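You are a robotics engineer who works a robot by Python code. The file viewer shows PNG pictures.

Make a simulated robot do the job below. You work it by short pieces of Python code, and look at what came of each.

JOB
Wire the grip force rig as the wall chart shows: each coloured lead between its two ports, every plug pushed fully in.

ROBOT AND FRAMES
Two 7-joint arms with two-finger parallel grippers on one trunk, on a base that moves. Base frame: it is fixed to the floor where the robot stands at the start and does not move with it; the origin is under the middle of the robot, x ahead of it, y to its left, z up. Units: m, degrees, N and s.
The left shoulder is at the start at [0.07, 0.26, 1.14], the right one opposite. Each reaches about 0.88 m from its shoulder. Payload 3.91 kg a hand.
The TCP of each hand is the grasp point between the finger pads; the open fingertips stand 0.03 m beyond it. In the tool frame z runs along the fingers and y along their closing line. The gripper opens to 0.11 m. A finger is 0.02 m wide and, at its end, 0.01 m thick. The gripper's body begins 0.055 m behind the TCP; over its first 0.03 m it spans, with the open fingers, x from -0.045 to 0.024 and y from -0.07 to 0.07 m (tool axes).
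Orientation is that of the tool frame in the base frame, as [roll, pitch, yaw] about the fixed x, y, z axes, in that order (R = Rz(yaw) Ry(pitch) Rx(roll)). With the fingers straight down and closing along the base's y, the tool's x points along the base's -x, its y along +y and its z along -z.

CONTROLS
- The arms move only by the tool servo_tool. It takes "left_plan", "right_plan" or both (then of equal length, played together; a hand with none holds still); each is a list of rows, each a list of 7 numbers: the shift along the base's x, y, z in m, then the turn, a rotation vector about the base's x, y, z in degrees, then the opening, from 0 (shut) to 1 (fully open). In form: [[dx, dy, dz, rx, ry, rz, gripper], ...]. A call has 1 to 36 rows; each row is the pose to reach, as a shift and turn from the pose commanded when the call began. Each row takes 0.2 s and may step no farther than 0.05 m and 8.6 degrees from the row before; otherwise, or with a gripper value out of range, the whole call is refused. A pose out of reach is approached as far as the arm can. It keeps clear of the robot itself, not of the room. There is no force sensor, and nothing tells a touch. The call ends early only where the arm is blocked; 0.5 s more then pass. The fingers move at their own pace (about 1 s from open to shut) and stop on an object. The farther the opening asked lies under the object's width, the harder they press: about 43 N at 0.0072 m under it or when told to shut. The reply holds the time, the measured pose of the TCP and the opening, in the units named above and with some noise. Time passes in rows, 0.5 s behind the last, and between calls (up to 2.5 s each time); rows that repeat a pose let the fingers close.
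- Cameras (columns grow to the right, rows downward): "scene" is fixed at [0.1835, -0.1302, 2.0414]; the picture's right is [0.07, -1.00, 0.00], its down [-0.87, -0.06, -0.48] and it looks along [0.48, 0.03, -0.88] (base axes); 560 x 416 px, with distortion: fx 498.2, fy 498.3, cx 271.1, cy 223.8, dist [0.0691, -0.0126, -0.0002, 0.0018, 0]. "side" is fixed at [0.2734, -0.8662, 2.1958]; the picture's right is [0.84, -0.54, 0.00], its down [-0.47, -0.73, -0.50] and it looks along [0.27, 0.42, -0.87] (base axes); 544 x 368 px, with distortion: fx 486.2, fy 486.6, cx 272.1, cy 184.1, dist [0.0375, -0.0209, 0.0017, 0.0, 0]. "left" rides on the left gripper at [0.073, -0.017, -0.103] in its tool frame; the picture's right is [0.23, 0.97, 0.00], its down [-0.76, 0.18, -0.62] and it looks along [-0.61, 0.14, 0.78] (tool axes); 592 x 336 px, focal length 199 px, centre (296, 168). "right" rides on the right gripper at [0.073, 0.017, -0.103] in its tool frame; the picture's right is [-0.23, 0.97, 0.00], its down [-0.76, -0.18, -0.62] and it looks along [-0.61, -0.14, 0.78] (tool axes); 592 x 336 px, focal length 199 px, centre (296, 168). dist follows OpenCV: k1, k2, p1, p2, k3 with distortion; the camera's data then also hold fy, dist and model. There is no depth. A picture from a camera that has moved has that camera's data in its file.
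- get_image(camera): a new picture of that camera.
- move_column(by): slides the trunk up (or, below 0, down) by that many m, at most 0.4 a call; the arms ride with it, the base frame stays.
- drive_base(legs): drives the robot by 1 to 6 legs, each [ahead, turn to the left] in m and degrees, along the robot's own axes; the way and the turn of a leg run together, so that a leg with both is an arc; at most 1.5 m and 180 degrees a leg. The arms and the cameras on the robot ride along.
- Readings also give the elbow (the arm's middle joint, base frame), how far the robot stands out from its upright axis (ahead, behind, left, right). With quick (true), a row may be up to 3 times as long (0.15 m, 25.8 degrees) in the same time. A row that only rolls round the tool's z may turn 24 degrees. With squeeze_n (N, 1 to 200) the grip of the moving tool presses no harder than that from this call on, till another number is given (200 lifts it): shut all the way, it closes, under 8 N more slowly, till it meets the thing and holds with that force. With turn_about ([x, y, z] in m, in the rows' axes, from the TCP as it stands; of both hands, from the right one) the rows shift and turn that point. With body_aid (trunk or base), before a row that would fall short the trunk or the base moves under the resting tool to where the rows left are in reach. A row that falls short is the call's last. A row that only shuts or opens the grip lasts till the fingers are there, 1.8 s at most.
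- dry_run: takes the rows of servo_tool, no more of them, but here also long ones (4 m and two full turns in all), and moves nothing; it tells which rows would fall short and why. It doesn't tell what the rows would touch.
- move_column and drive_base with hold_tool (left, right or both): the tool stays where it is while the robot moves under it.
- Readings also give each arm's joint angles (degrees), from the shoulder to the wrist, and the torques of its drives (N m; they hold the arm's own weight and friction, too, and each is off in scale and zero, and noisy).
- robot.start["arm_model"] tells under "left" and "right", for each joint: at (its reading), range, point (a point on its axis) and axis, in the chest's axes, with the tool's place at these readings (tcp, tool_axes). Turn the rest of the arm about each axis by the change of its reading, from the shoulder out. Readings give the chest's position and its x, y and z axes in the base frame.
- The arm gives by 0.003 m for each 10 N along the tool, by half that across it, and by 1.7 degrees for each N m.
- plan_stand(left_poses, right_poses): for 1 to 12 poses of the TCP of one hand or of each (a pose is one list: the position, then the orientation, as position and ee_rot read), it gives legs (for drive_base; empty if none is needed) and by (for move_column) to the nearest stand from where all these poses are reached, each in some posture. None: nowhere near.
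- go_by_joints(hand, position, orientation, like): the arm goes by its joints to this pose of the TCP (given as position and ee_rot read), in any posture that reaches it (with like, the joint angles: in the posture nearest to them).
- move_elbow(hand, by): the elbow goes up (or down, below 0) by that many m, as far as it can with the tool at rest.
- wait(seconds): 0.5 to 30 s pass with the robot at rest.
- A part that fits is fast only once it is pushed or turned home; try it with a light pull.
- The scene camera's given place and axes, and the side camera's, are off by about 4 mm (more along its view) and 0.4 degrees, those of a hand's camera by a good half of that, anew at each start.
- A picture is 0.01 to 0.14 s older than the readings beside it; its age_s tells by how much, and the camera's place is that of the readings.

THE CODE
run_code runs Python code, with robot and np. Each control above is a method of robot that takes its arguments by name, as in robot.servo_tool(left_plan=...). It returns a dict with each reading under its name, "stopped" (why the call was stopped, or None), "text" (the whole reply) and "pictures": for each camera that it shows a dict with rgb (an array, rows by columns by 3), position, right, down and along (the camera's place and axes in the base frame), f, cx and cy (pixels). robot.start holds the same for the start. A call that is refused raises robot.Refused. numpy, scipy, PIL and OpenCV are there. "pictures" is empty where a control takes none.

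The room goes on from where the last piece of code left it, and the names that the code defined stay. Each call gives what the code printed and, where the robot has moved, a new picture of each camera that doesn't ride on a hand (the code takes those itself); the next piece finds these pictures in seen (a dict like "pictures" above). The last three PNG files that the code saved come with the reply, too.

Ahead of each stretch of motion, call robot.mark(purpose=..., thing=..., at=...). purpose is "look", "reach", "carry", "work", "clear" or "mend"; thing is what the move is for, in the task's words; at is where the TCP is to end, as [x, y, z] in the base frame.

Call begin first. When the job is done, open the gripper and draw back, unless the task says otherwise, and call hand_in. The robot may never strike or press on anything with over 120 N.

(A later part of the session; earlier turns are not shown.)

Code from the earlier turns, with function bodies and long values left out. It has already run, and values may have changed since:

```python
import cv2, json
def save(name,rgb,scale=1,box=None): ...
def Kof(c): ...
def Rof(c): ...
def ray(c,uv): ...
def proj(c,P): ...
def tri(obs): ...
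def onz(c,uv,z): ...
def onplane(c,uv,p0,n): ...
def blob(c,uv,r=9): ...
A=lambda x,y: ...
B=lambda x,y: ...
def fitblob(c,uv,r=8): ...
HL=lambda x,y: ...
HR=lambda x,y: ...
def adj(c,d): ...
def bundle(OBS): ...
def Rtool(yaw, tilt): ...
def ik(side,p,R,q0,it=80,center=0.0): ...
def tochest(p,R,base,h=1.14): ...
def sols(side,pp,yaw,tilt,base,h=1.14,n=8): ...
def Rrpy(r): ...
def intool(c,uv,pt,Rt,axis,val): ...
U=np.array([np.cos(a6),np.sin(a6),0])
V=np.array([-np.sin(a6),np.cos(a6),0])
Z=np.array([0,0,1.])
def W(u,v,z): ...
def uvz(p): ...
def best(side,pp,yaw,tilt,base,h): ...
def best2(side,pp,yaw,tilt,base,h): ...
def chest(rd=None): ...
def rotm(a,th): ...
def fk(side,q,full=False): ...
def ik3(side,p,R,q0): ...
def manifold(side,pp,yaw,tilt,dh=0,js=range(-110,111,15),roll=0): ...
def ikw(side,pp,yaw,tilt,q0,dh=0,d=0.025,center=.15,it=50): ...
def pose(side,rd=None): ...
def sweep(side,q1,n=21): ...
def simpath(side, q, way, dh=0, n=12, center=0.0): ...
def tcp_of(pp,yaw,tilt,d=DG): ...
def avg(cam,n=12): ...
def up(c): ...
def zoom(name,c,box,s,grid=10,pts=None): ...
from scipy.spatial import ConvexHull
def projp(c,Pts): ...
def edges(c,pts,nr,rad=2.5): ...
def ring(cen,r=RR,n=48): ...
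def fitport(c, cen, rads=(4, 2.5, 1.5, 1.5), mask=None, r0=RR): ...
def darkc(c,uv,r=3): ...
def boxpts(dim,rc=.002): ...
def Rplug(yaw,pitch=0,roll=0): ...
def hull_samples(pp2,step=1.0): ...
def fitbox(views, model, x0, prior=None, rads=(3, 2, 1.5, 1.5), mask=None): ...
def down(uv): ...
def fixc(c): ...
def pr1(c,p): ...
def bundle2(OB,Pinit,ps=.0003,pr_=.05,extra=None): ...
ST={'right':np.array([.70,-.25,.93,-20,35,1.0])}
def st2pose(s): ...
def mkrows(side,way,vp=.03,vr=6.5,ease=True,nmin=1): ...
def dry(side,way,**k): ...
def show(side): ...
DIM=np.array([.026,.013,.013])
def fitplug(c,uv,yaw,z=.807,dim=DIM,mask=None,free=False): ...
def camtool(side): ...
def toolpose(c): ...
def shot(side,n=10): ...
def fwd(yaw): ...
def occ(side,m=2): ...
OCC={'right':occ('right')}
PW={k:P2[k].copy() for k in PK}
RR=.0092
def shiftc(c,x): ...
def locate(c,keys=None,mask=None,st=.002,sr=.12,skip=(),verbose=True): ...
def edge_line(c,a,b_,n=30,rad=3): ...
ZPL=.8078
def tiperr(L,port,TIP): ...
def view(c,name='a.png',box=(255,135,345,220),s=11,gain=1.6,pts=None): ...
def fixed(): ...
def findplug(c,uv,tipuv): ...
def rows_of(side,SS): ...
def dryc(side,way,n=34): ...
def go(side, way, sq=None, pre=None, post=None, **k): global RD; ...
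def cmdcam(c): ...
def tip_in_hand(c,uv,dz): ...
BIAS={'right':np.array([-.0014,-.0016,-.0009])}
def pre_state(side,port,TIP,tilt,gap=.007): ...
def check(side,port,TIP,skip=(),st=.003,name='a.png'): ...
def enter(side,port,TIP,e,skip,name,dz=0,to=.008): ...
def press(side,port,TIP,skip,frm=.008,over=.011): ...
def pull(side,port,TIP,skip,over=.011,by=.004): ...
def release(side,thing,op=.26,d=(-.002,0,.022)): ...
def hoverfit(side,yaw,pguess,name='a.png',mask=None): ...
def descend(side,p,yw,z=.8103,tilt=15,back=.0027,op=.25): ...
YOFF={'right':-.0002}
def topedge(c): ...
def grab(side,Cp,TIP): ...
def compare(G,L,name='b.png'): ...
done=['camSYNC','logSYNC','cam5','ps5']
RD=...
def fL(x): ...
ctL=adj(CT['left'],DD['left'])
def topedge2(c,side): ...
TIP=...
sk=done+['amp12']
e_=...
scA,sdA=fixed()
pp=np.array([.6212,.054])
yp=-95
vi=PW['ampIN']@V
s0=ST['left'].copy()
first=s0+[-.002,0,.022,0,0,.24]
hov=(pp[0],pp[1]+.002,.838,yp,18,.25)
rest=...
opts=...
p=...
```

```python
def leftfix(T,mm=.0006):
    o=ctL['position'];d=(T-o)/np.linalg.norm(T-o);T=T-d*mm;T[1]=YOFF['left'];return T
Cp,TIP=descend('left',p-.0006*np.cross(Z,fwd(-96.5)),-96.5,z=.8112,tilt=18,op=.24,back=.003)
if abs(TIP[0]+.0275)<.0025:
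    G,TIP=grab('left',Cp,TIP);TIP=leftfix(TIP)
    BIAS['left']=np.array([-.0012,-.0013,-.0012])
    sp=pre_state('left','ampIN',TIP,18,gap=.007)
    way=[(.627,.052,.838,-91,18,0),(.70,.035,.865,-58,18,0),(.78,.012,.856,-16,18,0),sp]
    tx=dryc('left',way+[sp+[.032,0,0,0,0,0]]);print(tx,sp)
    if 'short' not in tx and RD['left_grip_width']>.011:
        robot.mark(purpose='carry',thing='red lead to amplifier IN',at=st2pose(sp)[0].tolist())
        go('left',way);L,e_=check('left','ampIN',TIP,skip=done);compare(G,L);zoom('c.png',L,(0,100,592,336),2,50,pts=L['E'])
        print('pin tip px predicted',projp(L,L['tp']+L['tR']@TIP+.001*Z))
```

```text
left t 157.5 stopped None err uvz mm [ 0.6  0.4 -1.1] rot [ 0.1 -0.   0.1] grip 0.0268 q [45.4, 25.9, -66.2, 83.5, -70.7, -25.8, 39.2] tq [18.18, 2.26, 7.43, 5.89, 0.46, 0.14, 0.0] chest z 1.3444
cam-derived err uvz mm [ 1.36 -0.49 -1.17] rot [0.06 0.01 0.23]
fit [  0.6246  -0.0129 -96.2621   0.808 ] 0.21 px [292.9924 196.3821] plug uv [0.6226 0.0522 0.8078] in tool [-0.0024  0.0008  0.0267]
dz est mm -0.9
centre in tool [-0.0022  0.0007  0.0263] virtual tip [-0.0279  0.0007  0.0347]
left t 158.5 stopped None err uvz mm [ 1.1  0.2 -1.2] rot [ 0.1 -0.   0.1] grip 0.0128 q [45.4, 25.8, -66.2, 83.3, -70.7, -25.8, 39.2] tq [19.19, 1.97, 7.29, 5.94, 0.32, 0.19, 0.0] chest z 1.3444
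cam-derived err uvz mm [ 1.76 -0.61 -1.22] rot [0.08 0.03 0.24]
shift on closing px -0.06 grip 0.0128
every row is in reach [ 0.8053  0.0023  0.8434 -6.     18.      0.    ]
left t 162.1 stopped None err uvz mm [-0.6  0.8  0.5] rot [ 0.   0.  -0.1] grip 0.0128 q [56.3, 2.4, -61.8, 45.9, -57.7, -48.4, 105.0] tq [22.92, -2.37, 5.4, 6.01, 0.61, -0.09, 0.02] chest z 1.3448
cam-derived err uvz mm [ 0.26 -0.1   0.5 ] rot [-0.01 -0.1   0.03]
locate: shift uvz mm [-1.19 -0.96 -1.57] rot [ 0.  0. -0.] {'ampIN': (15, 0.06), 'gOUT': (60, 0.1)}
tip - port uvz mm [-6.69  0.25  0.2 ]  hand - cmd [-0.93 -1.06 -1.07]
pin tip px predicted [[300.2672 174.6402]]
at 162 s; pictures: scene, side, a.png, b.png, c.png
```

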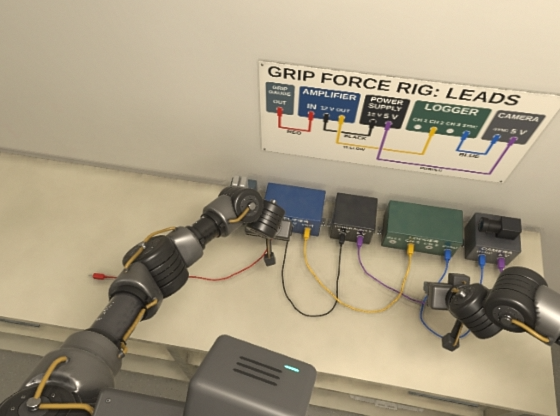

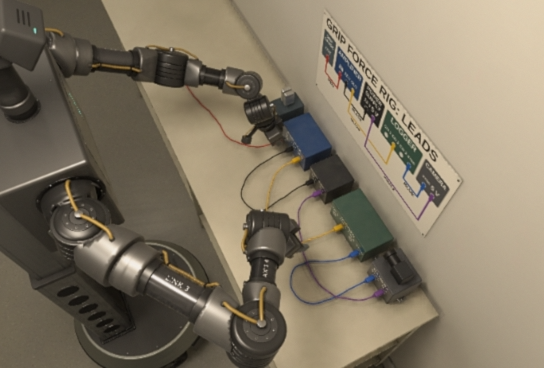

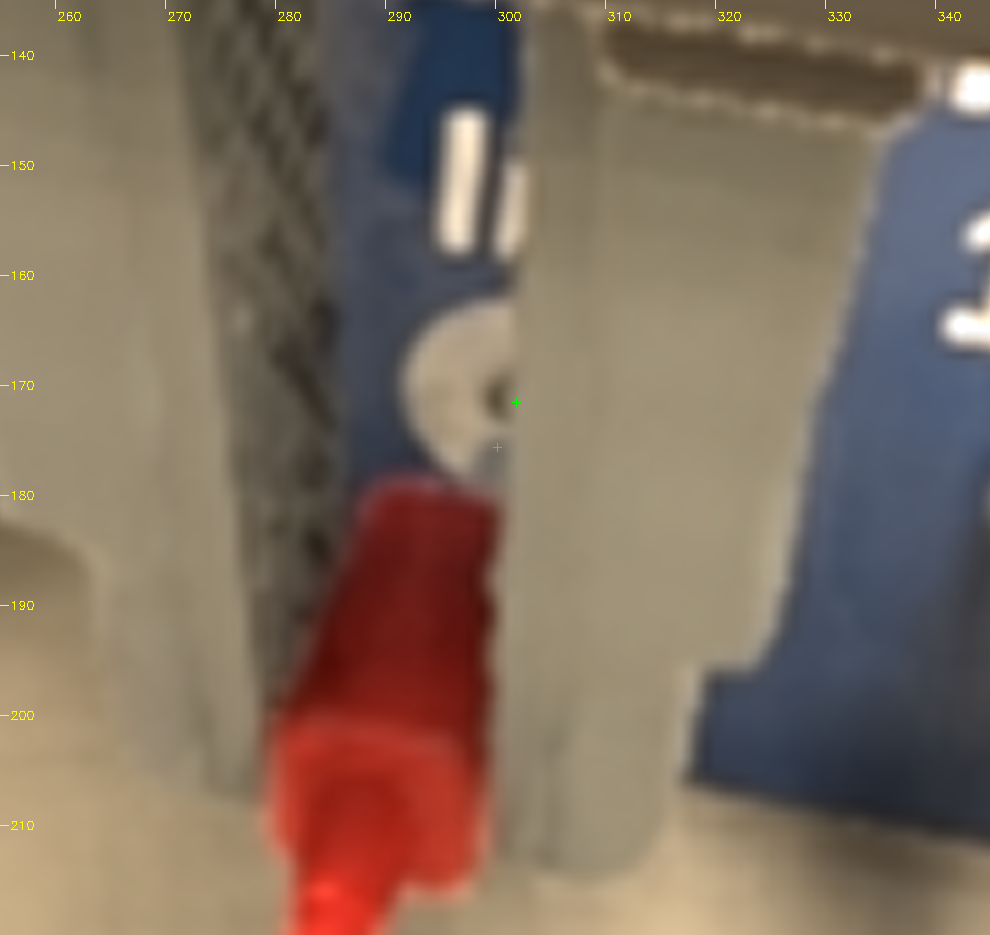

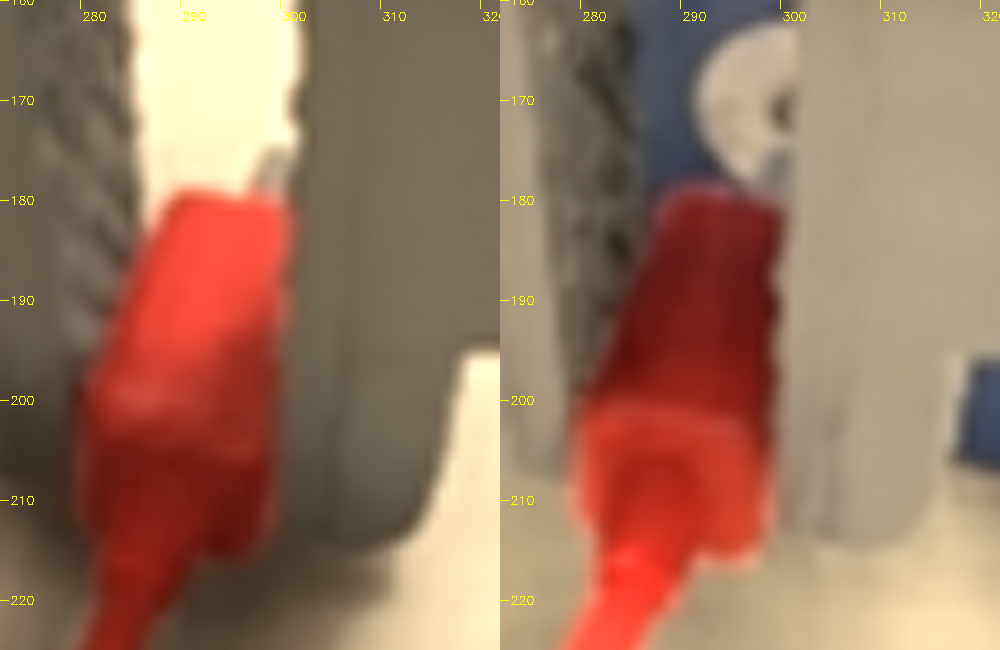

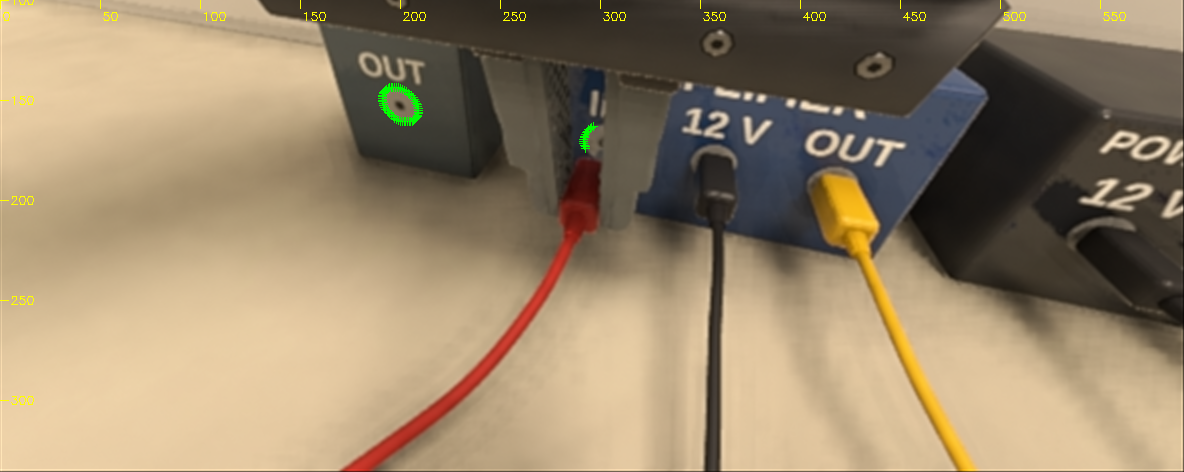

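```python
sk=done+['ampIN']
L,e_=enter('left','ampIN',TIP,e_,sk,'red plug into amplifier IN',to=.008,dz=.0002)
if e_[0]>.0042:
    L,e_=press('left','ampIN',TIP,sk,frm=.008,over=.0105)
    if e_ is not None and e_[0]>.0118: L,e_=pull('left','ampIN',TIP,sk,over=.0105,by=.0035)
```

```text
left t 163.2 stopped None err uvz mm [-1.7  0.7  0.6] rot [ 0.   0.1 -0. ] grip 0.0128 q [58.0, 0.4, -62.0, 39.5, -55.0, -45.8, 100.7] tq [25.56, -2.6, 5.35, 6.47, 1.3, -0.04, 0.0] chest z 1.3448
cam-derived err uvz mm [-0.11  0.14  0.  ] rot [ 0.01 -0.04 -0.11]
locate: shift uvz mm [-2.25 -1.28 -1.16] rot [-0. -0.  0.] {'gOUT': (60, 0.08)}
tip - port uvz mm [ 6.56 -0.15  0.08]  hand - cmd [-2.35 -1.14 -1.15]
left t 164.2 stopped None err uvz mm [-10.6   0.3   0.8] rot [ 0.3  1.  -0.2] grip 0.0128 q [59.8, -2.5, -61.7, 31.3, -52.8, -43.0, 96.0] tq [35.2, -0.53, 6.62, 7.93, 5.05, 0.06, -0.05] chest z 1.3456
cam-derived err uvz mm [-10.2    0.74   0.49] rot [ 0.23  0.76 -0.16]
locate: shift uvz mm [-0.88 -1.67 -1.37] rot [-0.01 -0.   -0.  ] {'gOUT': (60, 0.07)}
tip - port uvz mm [13.39  0.06 -0.16]  hand - cmd [-11.07  -0.94  -0.87]
left t 165.1 stopped None err uvz mm [ 2.9 -0.6  0.2] rot [-0.1 -0.3 -0. ] grip 0.0128 q [58.3, 0.0, -61.9, 38.3, -53.9, -45.5, 99.6] tq [21.87, -4.56, 4.33, 5.96, -0.08, 0.23, -0.05] chest z 1.346
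cam-derived err uvz mm [ 2.91  0.98 -0.39] rot [-0.01 -0.27  0.08]
locate: shift uvz mm [-0.4  -1.93 -1.14] rot [-0.01 -0.   -0.01] {'gOUT': (60, 0.08)}
tip - port uvz mm [13.42  0.13 -0.15]  hand - cmd [ 2.52 -0.97 -1.53]
at 165 s; pictures: scene, side, a.png, b.png
```

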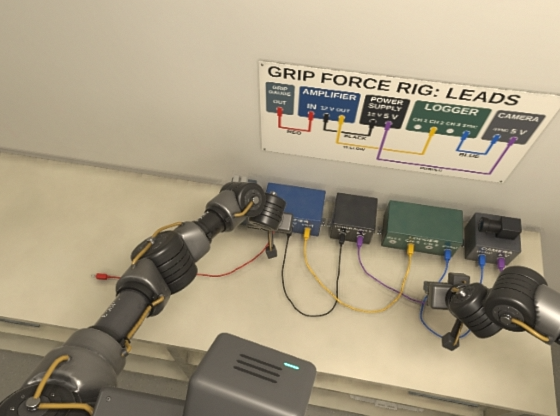

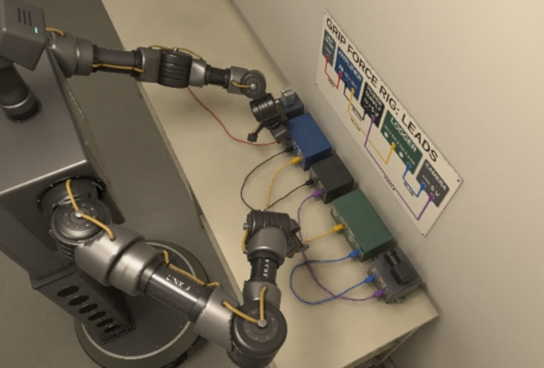

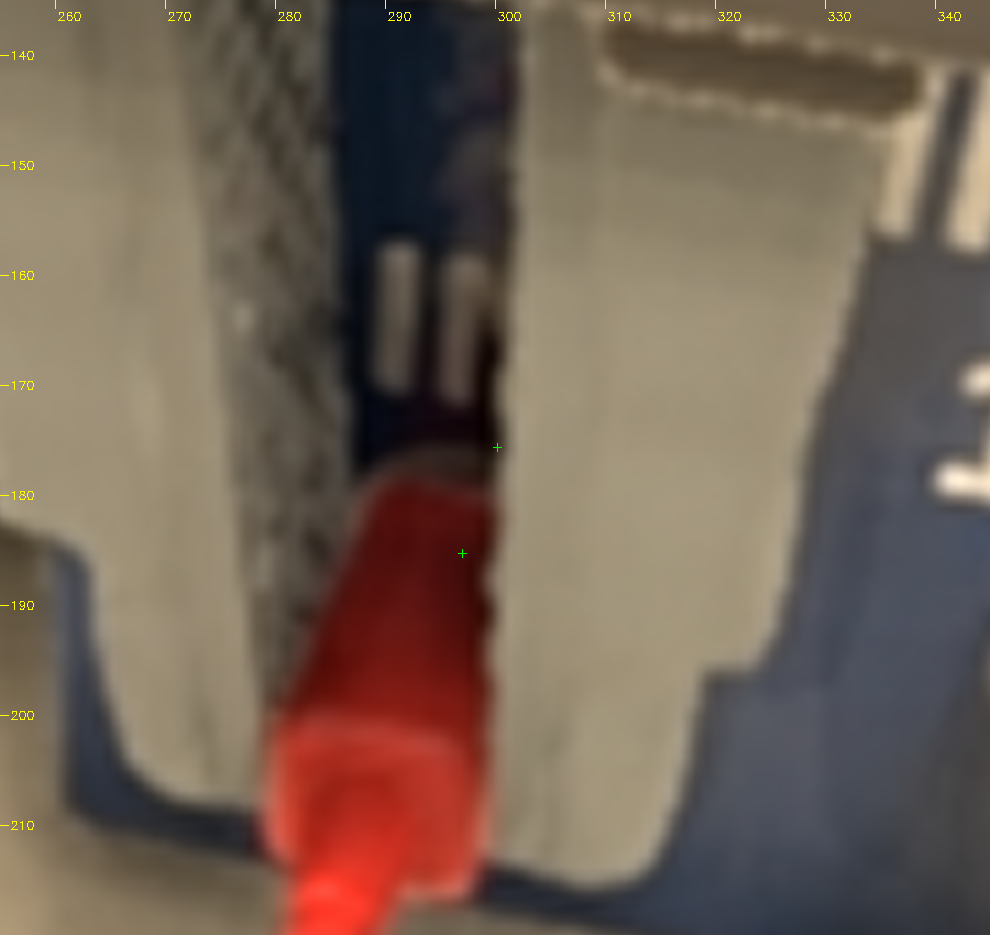

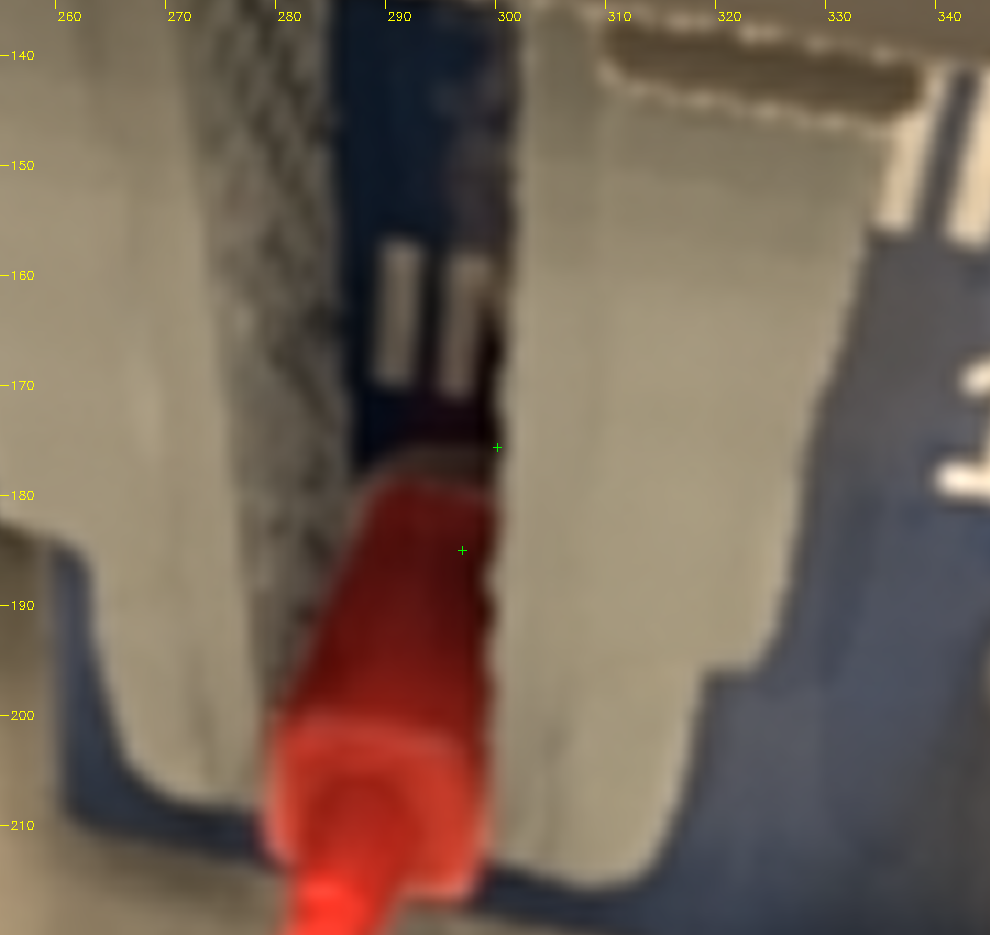

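```python
done.append('ampIN')
scA,sdA=fixed();zoom('a.png',scA,(70,250,170,310),10)
pp,yp=findplug(scA,(101,276.5),(91.5,275.3));print(pp,yp);pp=pp[:2];vg=PW['gOUT']@V
s0=ST['left'].copy();first=s0+[-.002,0,.022,0,0,.24]
hov=(pp[0],pp[1]-.002,.838,yp,18,.25)
rest=[(pp[0],pp[1],.81,yp,18,.25),(pp[0]+.004,pp[1]-.01,.84,yp-3,18,0),(.69,.30,.87,50,18,0),(.77,.135,.862,10,18,0),(.805,vg,.843,-6,18,0),(.84,vg,.843,-6,18,0)]
opts=([(.79,.07,.868,12,18,.25),(.73,.27,.86,58,18,.25)],[(.795,.07,.868,25,16,.25),(.75,.25,.86,72,16,.25)],[(.80,.06,.868,35,15,.25),(.77,.2,.86,80,15,.25)])
for mid in opts: print(dryc('left',[first]+mid+[hov]+rest)[:200])
```

```text
[0.6221 0.4199 0.8078] 87.51646520674045
every row is in reach
every row is in reach
every row is in reach
at 165 s; pictures: scene, side, a.png
```

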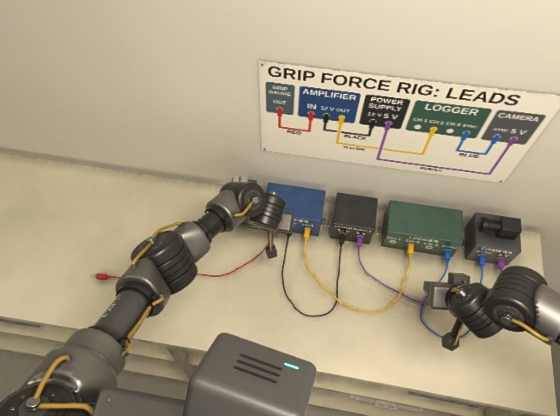

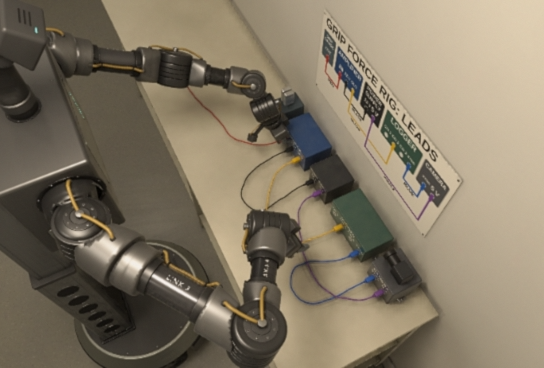

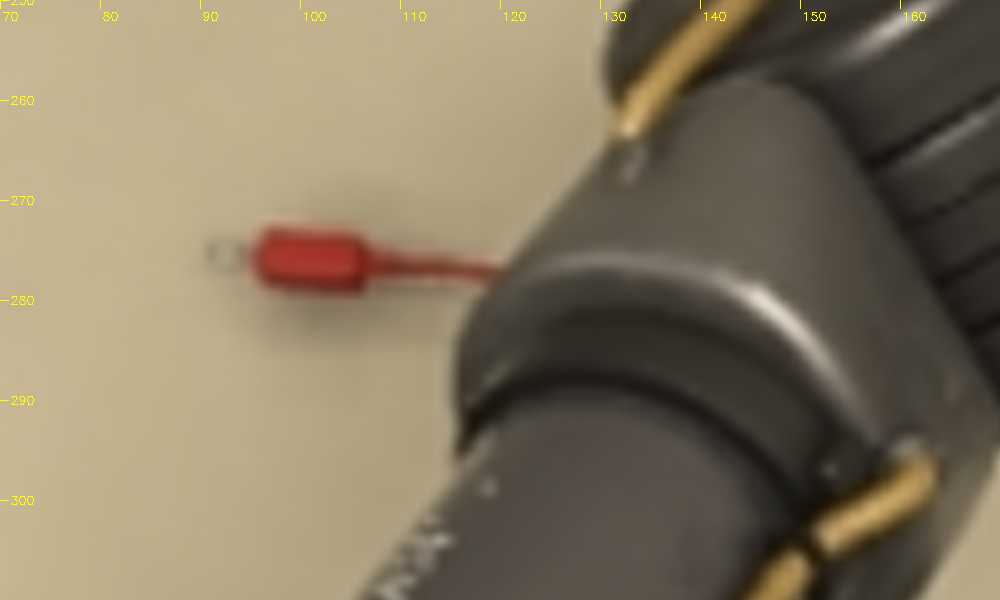

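```python
release('left','red plug in amplifier IN',op=.24)
robot.mark(purpose='reach',thing='red lead, second plug',at=st2pose(np.array(rest[0]))[0].tolist())
for i in (0,1):
    tx=dry('left',opts[i]+[hov]);print(i,tx)
    if 'short' not in tx[1]:
        go('left',opts[i]+[hov]);C,p,yw=hoverfit('left',yp,pp);break
```

```text
left t 166.7 stopped None err uvz mm [ 1.9  0.4 -0.2] rot [-0.1  0.1  0.1] grip 0.0268 q [58.9, 1.1, -59.4, 42.4, -59.3, -48.2, 103.3] tq [24.65, -3.71, 5.15, 5.42, 0.61, 0.05, -0.05] chest z 1.3454
0 (18, 'every row is in reach')
left t 171.9 stopped None err uvz mm [ 0.8  0.6 -0.7] rot [-0.2 -0.2  0. ] grip 0.0268 q [11.3, 19.3, 4.5, 89.5, 0.9, -101.2, 84.6] tq [12.81, 10.87, 2.99, 8.56, 0.3, 0.14, 0.01] chest z 1.3457
cam-derived err uvz mm [ 1.13 -0.09 -1.52] rot [-0.22 -0.22  0.01]
fit [ 0.6622  0.355  88.1678  0.8076] 0.18 px [291.4188 220.4367] plug uv [0.6215 0.4221 0.8078] in tool [0.0052 0.0003 0.0524]
at 172 s; pictures: scene, side, a.png
```

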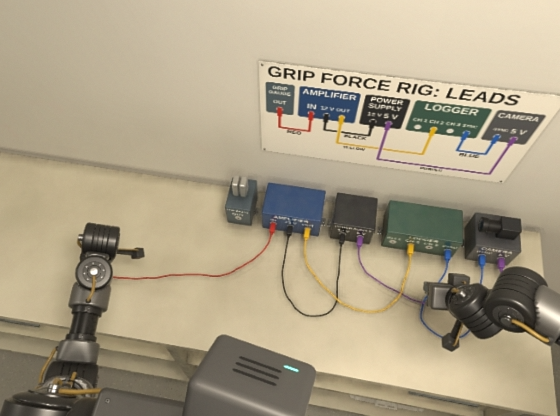

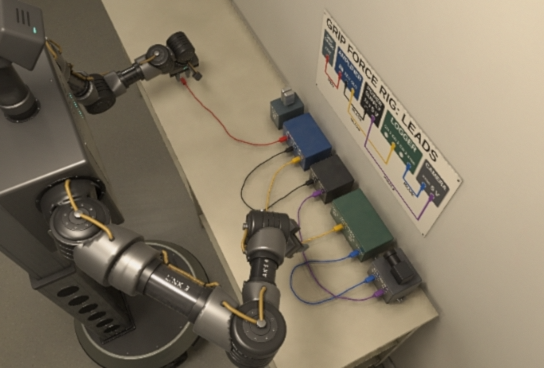

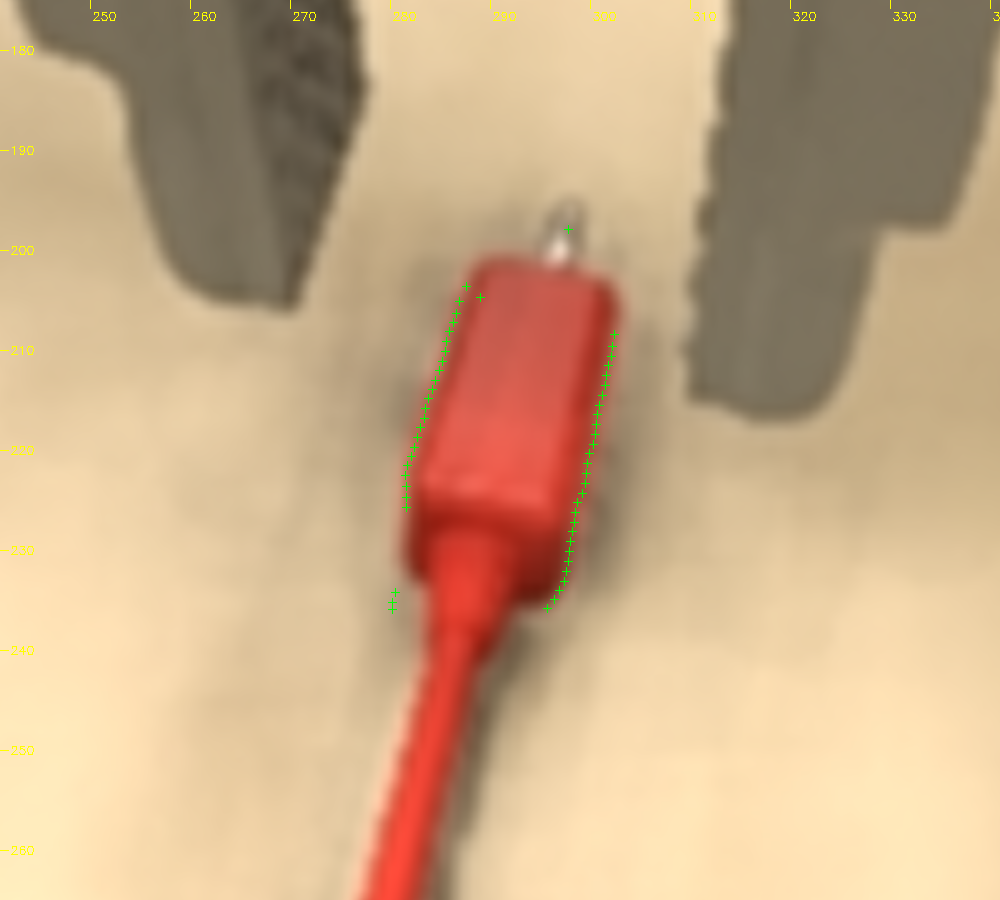

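```python
x,e,E=fitplug(C,(292.2,217.2),88,z=ZPL);a=projp(C,[x[0],x[1],x[3]])[0];p=onz(C,a,ZPL);print(x,e,a,uvz(p),'tip px',projp(C,p+.0268*fwd(x[2])+.001*Z))
Cp,TIP=descend('left',p-.0006*np.cross(Z,fwd(88)),88.0,z=.8112,tilt=18,op=.24,back=.003)
if abs(TIP[0]+.0275)<.002:
    G,TIP=grab('left',Cp,TIP);TIP=leftfix(TIP)
    BIAS['left']=np.array([-.001,-.0011,-.0012])
    sp=pre_state('left','gOUT',TIP,18,gap=.007)
    way=[(.626,.41,.84,85,18,0),(.69,.30,.87,50,18,0),(.77,.135,.862,10,18,0),sp]
    tx=dryc('left',way+[sp+[.032,0,0,0,0,0]]);print(tx,sp)
    if 'short' not in tx and RD['left_grip_width']>.011:
        robot.mark(purpose='carry',thing='red lead to grip gauge OUT',at=st2pose(sp)[0].tolist())
        go('left',way);L,e_=check('left','gOUT',TIP,skip=done);compare(G,L);zoom('c.png',L,(0,100,592,336),2,50,pts=np.vstack([L['E']]+[projp(L,ring(PW[k],RR,24)) for k in('ampIN','amp12','ampOUT')]))
        print('pin tip px predicted',projp(L,L['tp']+L['tR']@TIP+.001*Z))
```

```text
[ 0.6624  0.3574 88.8457  0.8089] 0.11547700150816809 [292.3368 217.1561] [0.6212 0.4257 0.8078] tip px [[298.1964 195.2634]]
left t 173.3 stopped None err uvz mm [ 0.5 -0.4  0.5] rot [-0.1 -0.2  0.1] grip 0.0268 q [11.1, 19.2, 3.8, 84.8, 1.5, -96.5, 85.1] tq [13.36, 10.77, 3.51, 9.08, 0.31, -0.02, -0.04] chest z 1.3457
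cam-derived err uvz mm [ 1.14 -0.31  0.68] rot [-0.07 -0.1   0.07]
fit [ 0.6624  0.3603 88.1287  0.8062] 0.23 px [293.5065 196.8365] plug uv [0.6215 0.4258 0.8078] in tool [-0.0021  0.0003  0.0266]
dz est mm 0.14
centre in tool [-0.0026  0.0004  0.0276] virtual tip [-0.0283  0.0004  0.0359]
left t 174.2 stopped None err uvz mm [ 0.8 -0.3  0.5] rot [-0.1 -0.2  0.1] grip 0.0127 q [11.2, 19.2, 3.8, 84.7, 1.5, -96.5, 85.2] tq [13.17, 10.32, 2.98, 8.68, 0.34, 0.08, 0.0] chest z 1.3457
cam-derived err uvz mm [ 1.43 -0.37  0.6 ] rot [-0.06 -0.09  0.08]
shift on closing px -0.03 grip 0.0127
every row is in reach [ 0.8044  0.0998  0.8444 -6.     18.      0.    ]
left t 178.0 stopped None err uvz mm [-0.1 -1.4 -0.4] rot [-0.1  0.1  0.1] grip 0.0127 q [33.5, 2.3, -14.8, 65.0, -30.4, -78.0, 43.7] tq [20.5, -1.06, 2.06, 9.26, 0.32, 0.17, -0.03] chest z 1.3453
cam-derived err uvz mm [ 1.44 -1.13  0.53] rot [-0.05  0.02  0.11]
locate: shift uvz mm [-1.35 -0.81 -2.67] rot [-0.    0.01 -0.  ] {'gOUT': (18, 0.06)}
tip - port uvz mm [-5.94 -0.81 -0.98]  hand - cmd [ 0.07 -1.95 -2.16]
pin tip px predicted [[300.3251 175.1486]]
at 178 s; pictures: scene, side, a.png, b.png, c.png
```

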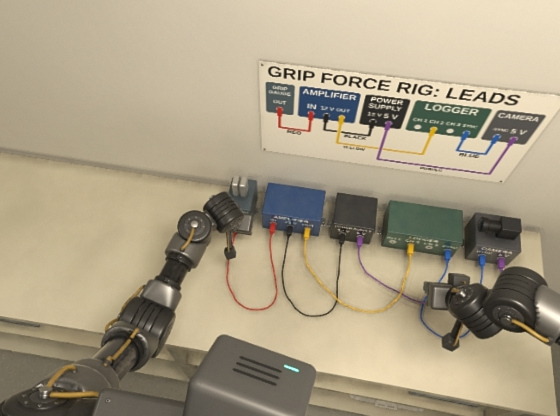

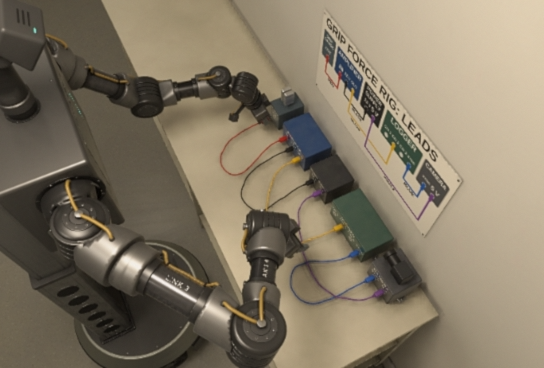

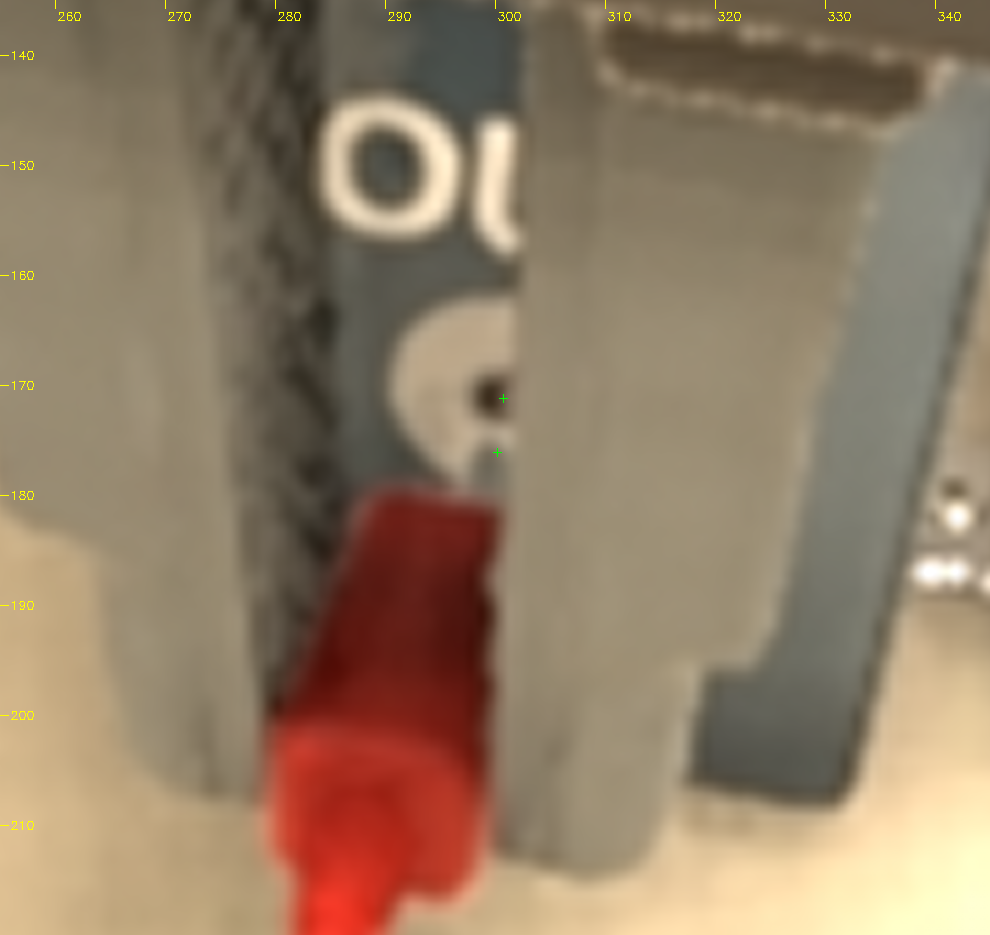

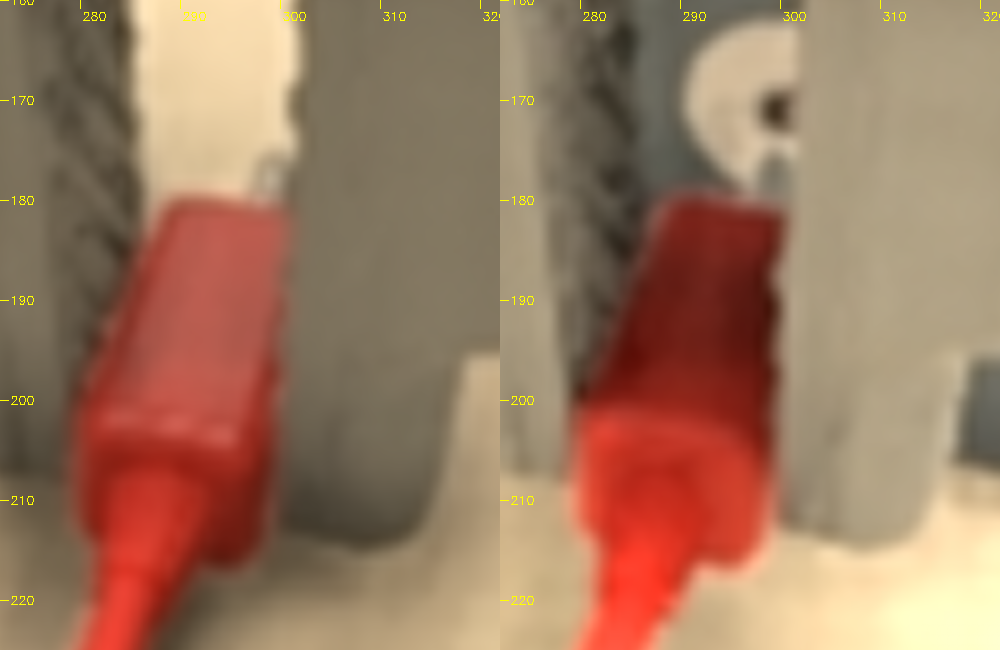

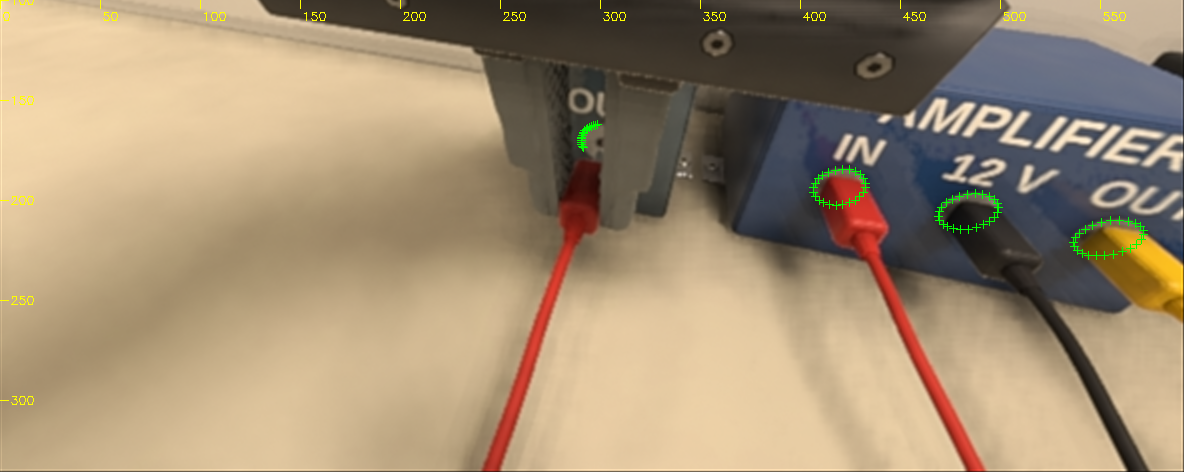

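```python
def plugmask(c,keys,m=2):
    im=np.zeros((336,592),np.uint8)
    for k in keys:
        cen=PW[k]-.0134*U
        if (cen-c['position'])@c['along']<.03: continue
        pts=projp(c,cen+boxpts(DIM)@Rplug(-6).T);h=ConvexHull(pts);cv2.fillPoly(im,[np.round(pts[h.vertices]).astype(np.int32)],1)
    return cv2.dilate(im,cv2.getStructuringElement(cv2.MORPH_ELLIPSE,(2*m+1,2*m+1)))>0
def check(side,port,TIP,skip=(),st=.003,name='a.png',A=None):
    A=A or shot(side)
    if side=='left': A=shiftc(A,np.r_[W(-.0013,-.0012,-.0015),0,0,0])
    L=locate(A,st=st,mask=OCC[side]|plugmask(A,done,1),skip=[port] if port in skip else [])
    e=tiperr(L,port,TIP);print('tip - port uvz mm',(e*1000).round(2),' hand - cmd',(uvz(L['tp']-st2pose(ST[side])[0])*1000).round(2))
    view(L,name,pts=projp(L,[PW[port],L['tp']+L['tR']@TIP]));return L,e
L,e_=check('left','gOUT',TIP);zoom('c.png',L,(380,160,592,260),6,pts=L['E']);
```

```text
cam-derived err uvz mm [ 1.44 -1.13  0.53] rot [-0.05  0.02  0.11]
locate: shift uvz mm [-0.45  0.78 -1.17] rot [-0.06  0.01 -0.11] {'ampIN': (34, 0.12), 'gOUT': (18, 0.13), 'amp12': (33, 0.23), 'ampOUT': (28, 0.32)}
tip - port uvz mm [-6.3  -0.77 -0.99]  hand - cmd [-0.29 -1.82 -2.17]
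at 178 s; pictures: a.png, c.png
```

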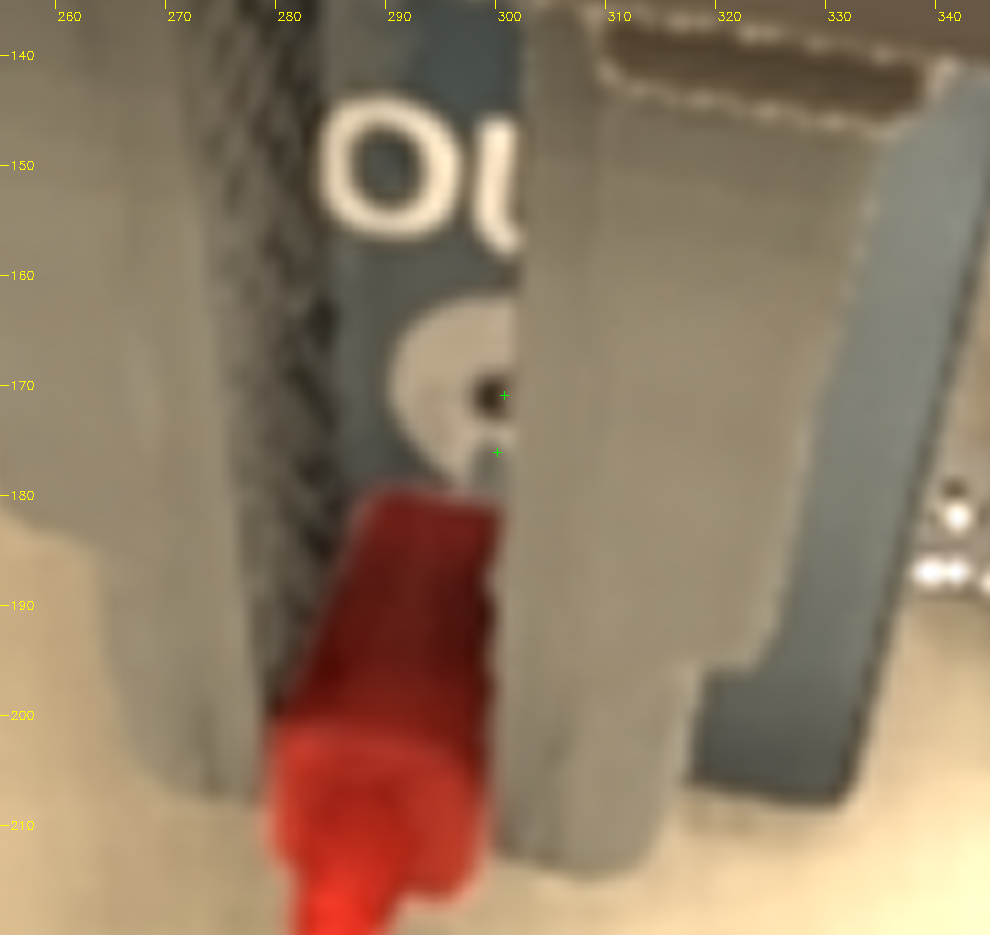

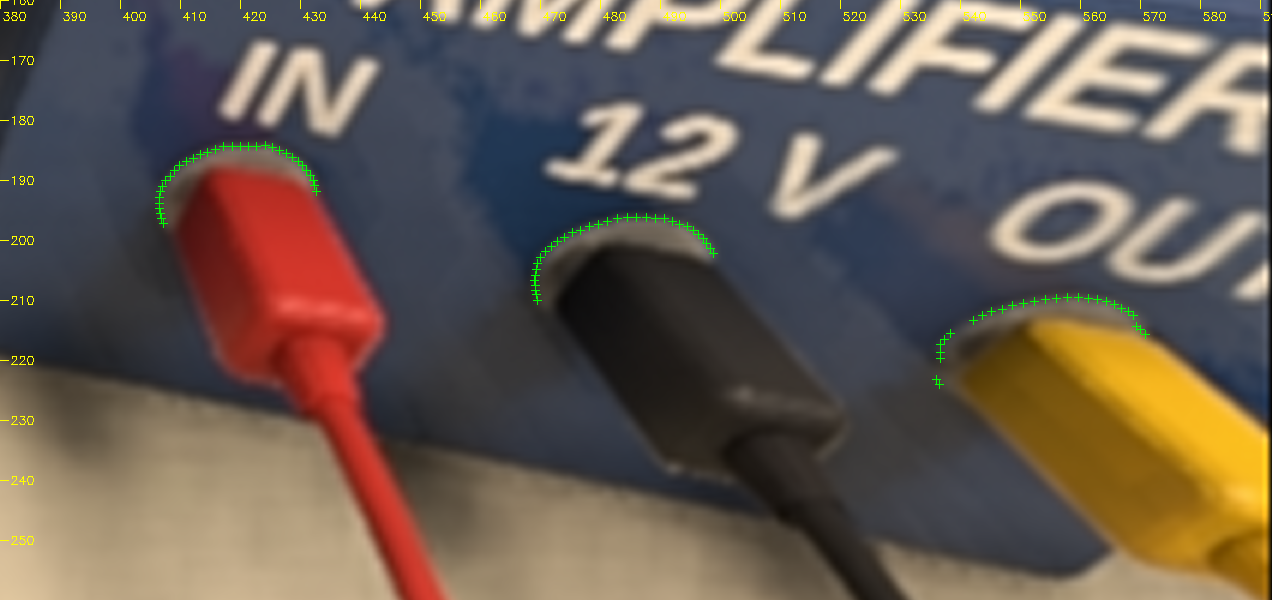

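```python
sk=['gOUT']
L,e_=enter('left','gOUT',TIP,e_,sk,'red plug into grip gauge OUT',to=.008,dz=-.0002)
if e_[0]>.0042:
    L,e_=press('left','gOUT',TIP,sk,frm=.008,over=.0105)
    if e_ is not None and e_[0]>.0122: L,e_=pull('left','gOUT',TIP,sk,over=.0105,by=.0035)
```

```text
left t 179.3 stopped None err uvz mm [-1.5  0.5 -1.5] rot [0.  0.4 0.2] grip 0.0127 q [36.1, 2.1, -15.4, 60.5, -29.4, -76.2, 42.8] tq [23.51, -0.73, 2.38, 11.19, 0.7, 0.64, 0.01] chest z 1.3453
cam-derived err uvz mm [ 0.05  0.29 -1.15] rot [0.03 0.42 0.17]
locate: shift uvz mm [-0.45 -1.25 -0.12] rot [ 0.05 -0.01  0.03] {'ampIN': (33, 0.16), 'ampOUT': (25, 1.0), 'amp12': (34, 0.3)}
tip - port uvz mm [ 6.42 -0.01 -1.03]  hand - cmd [-1.7  -2.03 -2.74]
left t 180.4 stopped None err uvz mm [-8.6  0.7 -0.4] rot [ 0.2  1.1 -0.2] grip 0.0127 q [38.7, 1.7, -15.9, 55.4, -28.5, -74.4, 41.8] tq [31.32, 0.95, 4.59, 14.45, 1.9, 2.33, 0.02] chest z 1.3454
cam-derived err uvz mm [-8.51  0.01 -1.67] rot [ 0.21  1.06 -0.1 ]
locate: shift uvz mm [ 0.48 -0.38  0.66] rot [-0.04 -0.02  0.02] {'ampIN': (30, 0.22), 'ampOUT': (23, 0.5), 'amp12': (34, 0.29)}
tip - port uvz mm [14.42  0.25 -1.19]  hand - cmd [-9.3  -1.59 -2.49]
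left t 181.2 stopped None err uvz mm [ 5.8 -1.  -1.5] rot [-0.2 -0.1  0. ] grip 0.0127 q [36.7, 2.2, -15.9, 59.5, -28.6, -75.0, 42.5] tq [19.58, -1.58, 1.54, 9.22, -0.04, -0.42, 0.0] chest z 1.3462
cam-derived err uvz mm [ 6.64 -0.43 -1.31] rot [-0.11 -0.23  0.1 ]
locate: shift uvz mm [-1.44  0.17 -0.17] rot [-0.09  0.    0.04] {'ampIN': (34, 0.13), 'ampOUT': (22, 0.46), 'amp12': (34, 0.15)}
tip - port uvz mm [14.2   0.38 -0.85]  hand - cmd [ 3.9  -1.51 -3.  ]
at 181 s; pictures: scene, side, a.png, b.png
```

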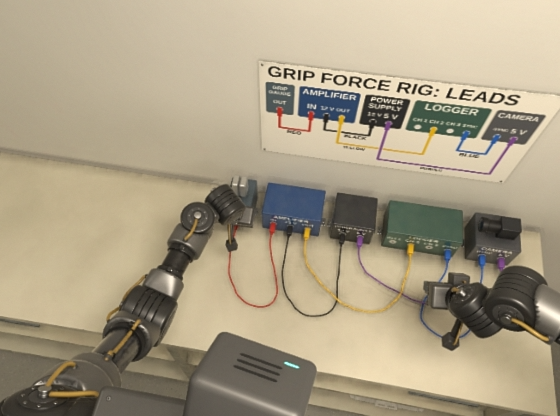

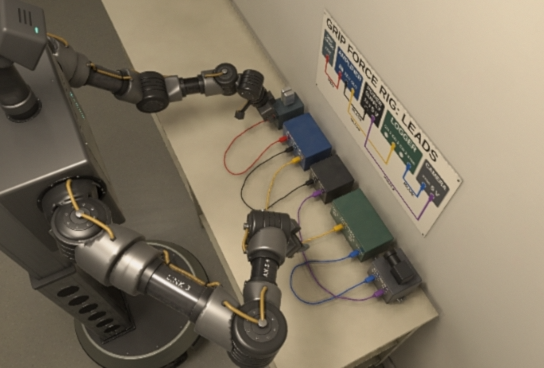

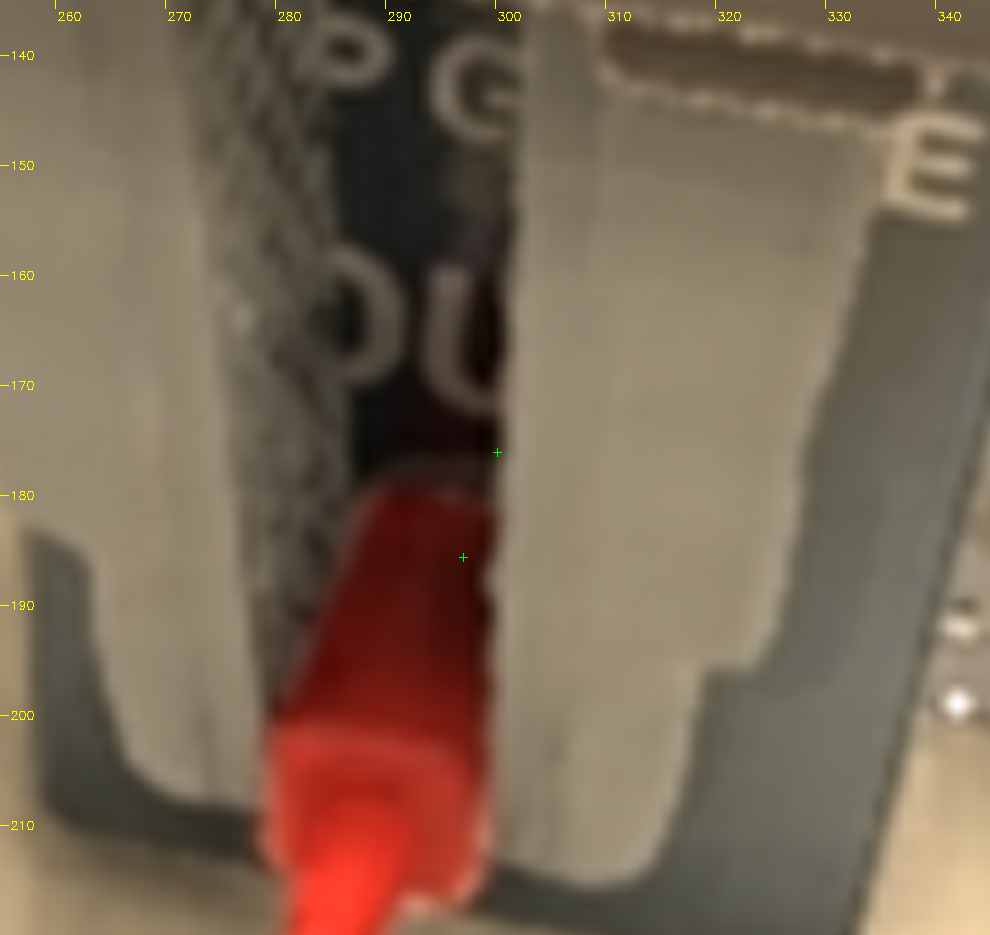

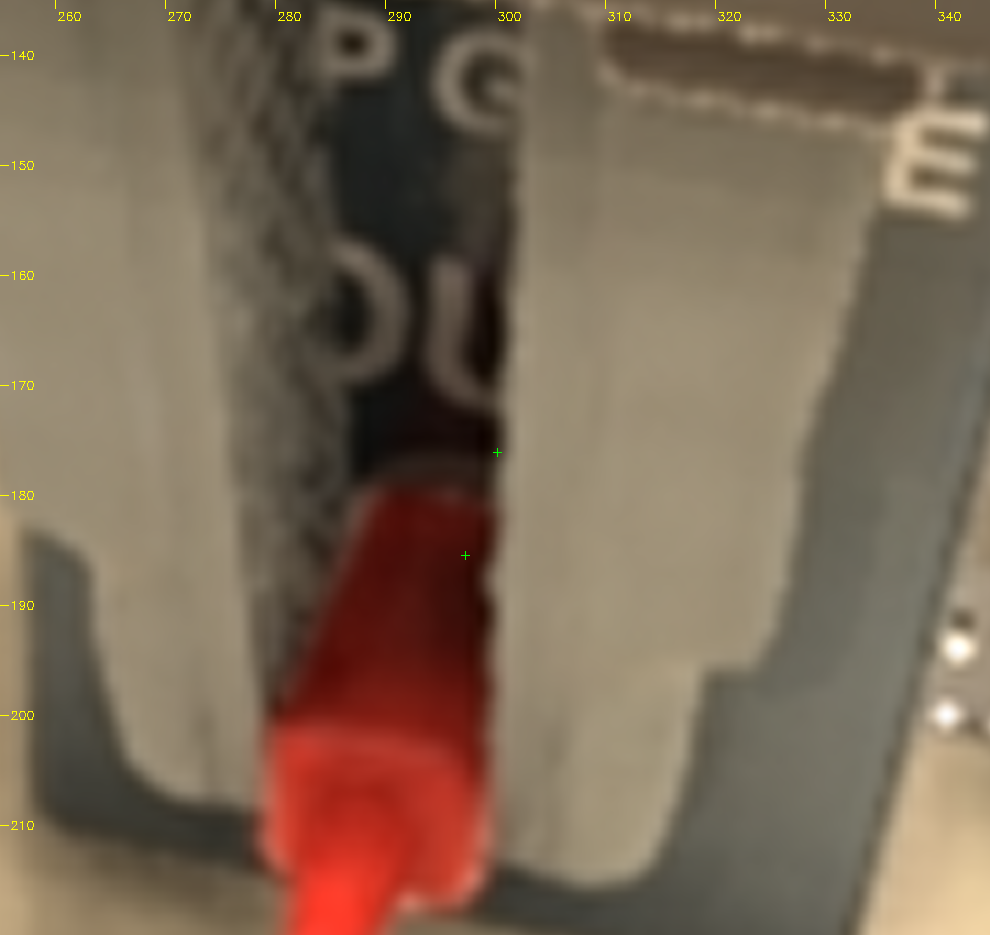

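```python
done.append('gOUT')
release('left','red plug in grip gauge OUT',op=.3)
park=np.array([.68,.12,.95,-12,34,1.0])
way=[(.785,.105,.895,-7,22,.6),park]
tx=dry('left',way);print(tx)
if 'short' not in tx[1]:
    rows,end=mkrows('left',way);n=len(rows)
    robot.mark(purpose='clear',thing='grip force rig',at=st2pose(park)[0].tolist())
    RD=robot.servo_tool(left_plan=rows,right_plan=[[0,0,0,0,0,0,1.0]]*n);ST['left']=end;ST['right'][5]=1;show('left');print(RD['right_grip_width'],RD['right_position'])
    FL=shot('left',12);FR=shot('right',12);scA,sdA=fixed()
    zoom('a.png',FL,(200,130,592,336),3.2,50);zoom('b.png',FR,(0,130,470,336),2.8,50);zoom('c.png',scA,(205,165,535,350),4,50)
```

```text
left t 182.8 stopped None err uvz mm [-0.3  1.2 -0.5] rot [-0.2 -0.2  0.1] grip 0.033 q [35.7, 1.3, -12.4, 64.8, -31.3, -80.2, 42.6] tq [21.27, -1.24, 1.43, 9.03, 0.4, 0.21, 0.0] chest z 1.3462
(7, 'every row is in reach')
left t 184.6 stopped None err uvz mm [-1.2 -0.1  0. ] rot [-0.  -0.1  0.3] grip 0.1085 q [9.0, -9.3, 8.2, 117.1, -46.8, -92.4, 30.7] tq [12.27, -2.79, -1.59, 7.91, 0.43, 0.3, 0.0] chest z 1.3464
0.1102 [0.6027, -0.4674, 1.0252]
cam-derived err uvz mm [-0.98  0.59  0.61] rot [-0.07 -0.16  0.2 ]
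cam-derived err uvz mm [-0.13 -1.51 -2.36] rot [ 0.03  0.09 -0.05]
at 185 s; pictures: scene, side, a.png, b.png, c.png
```

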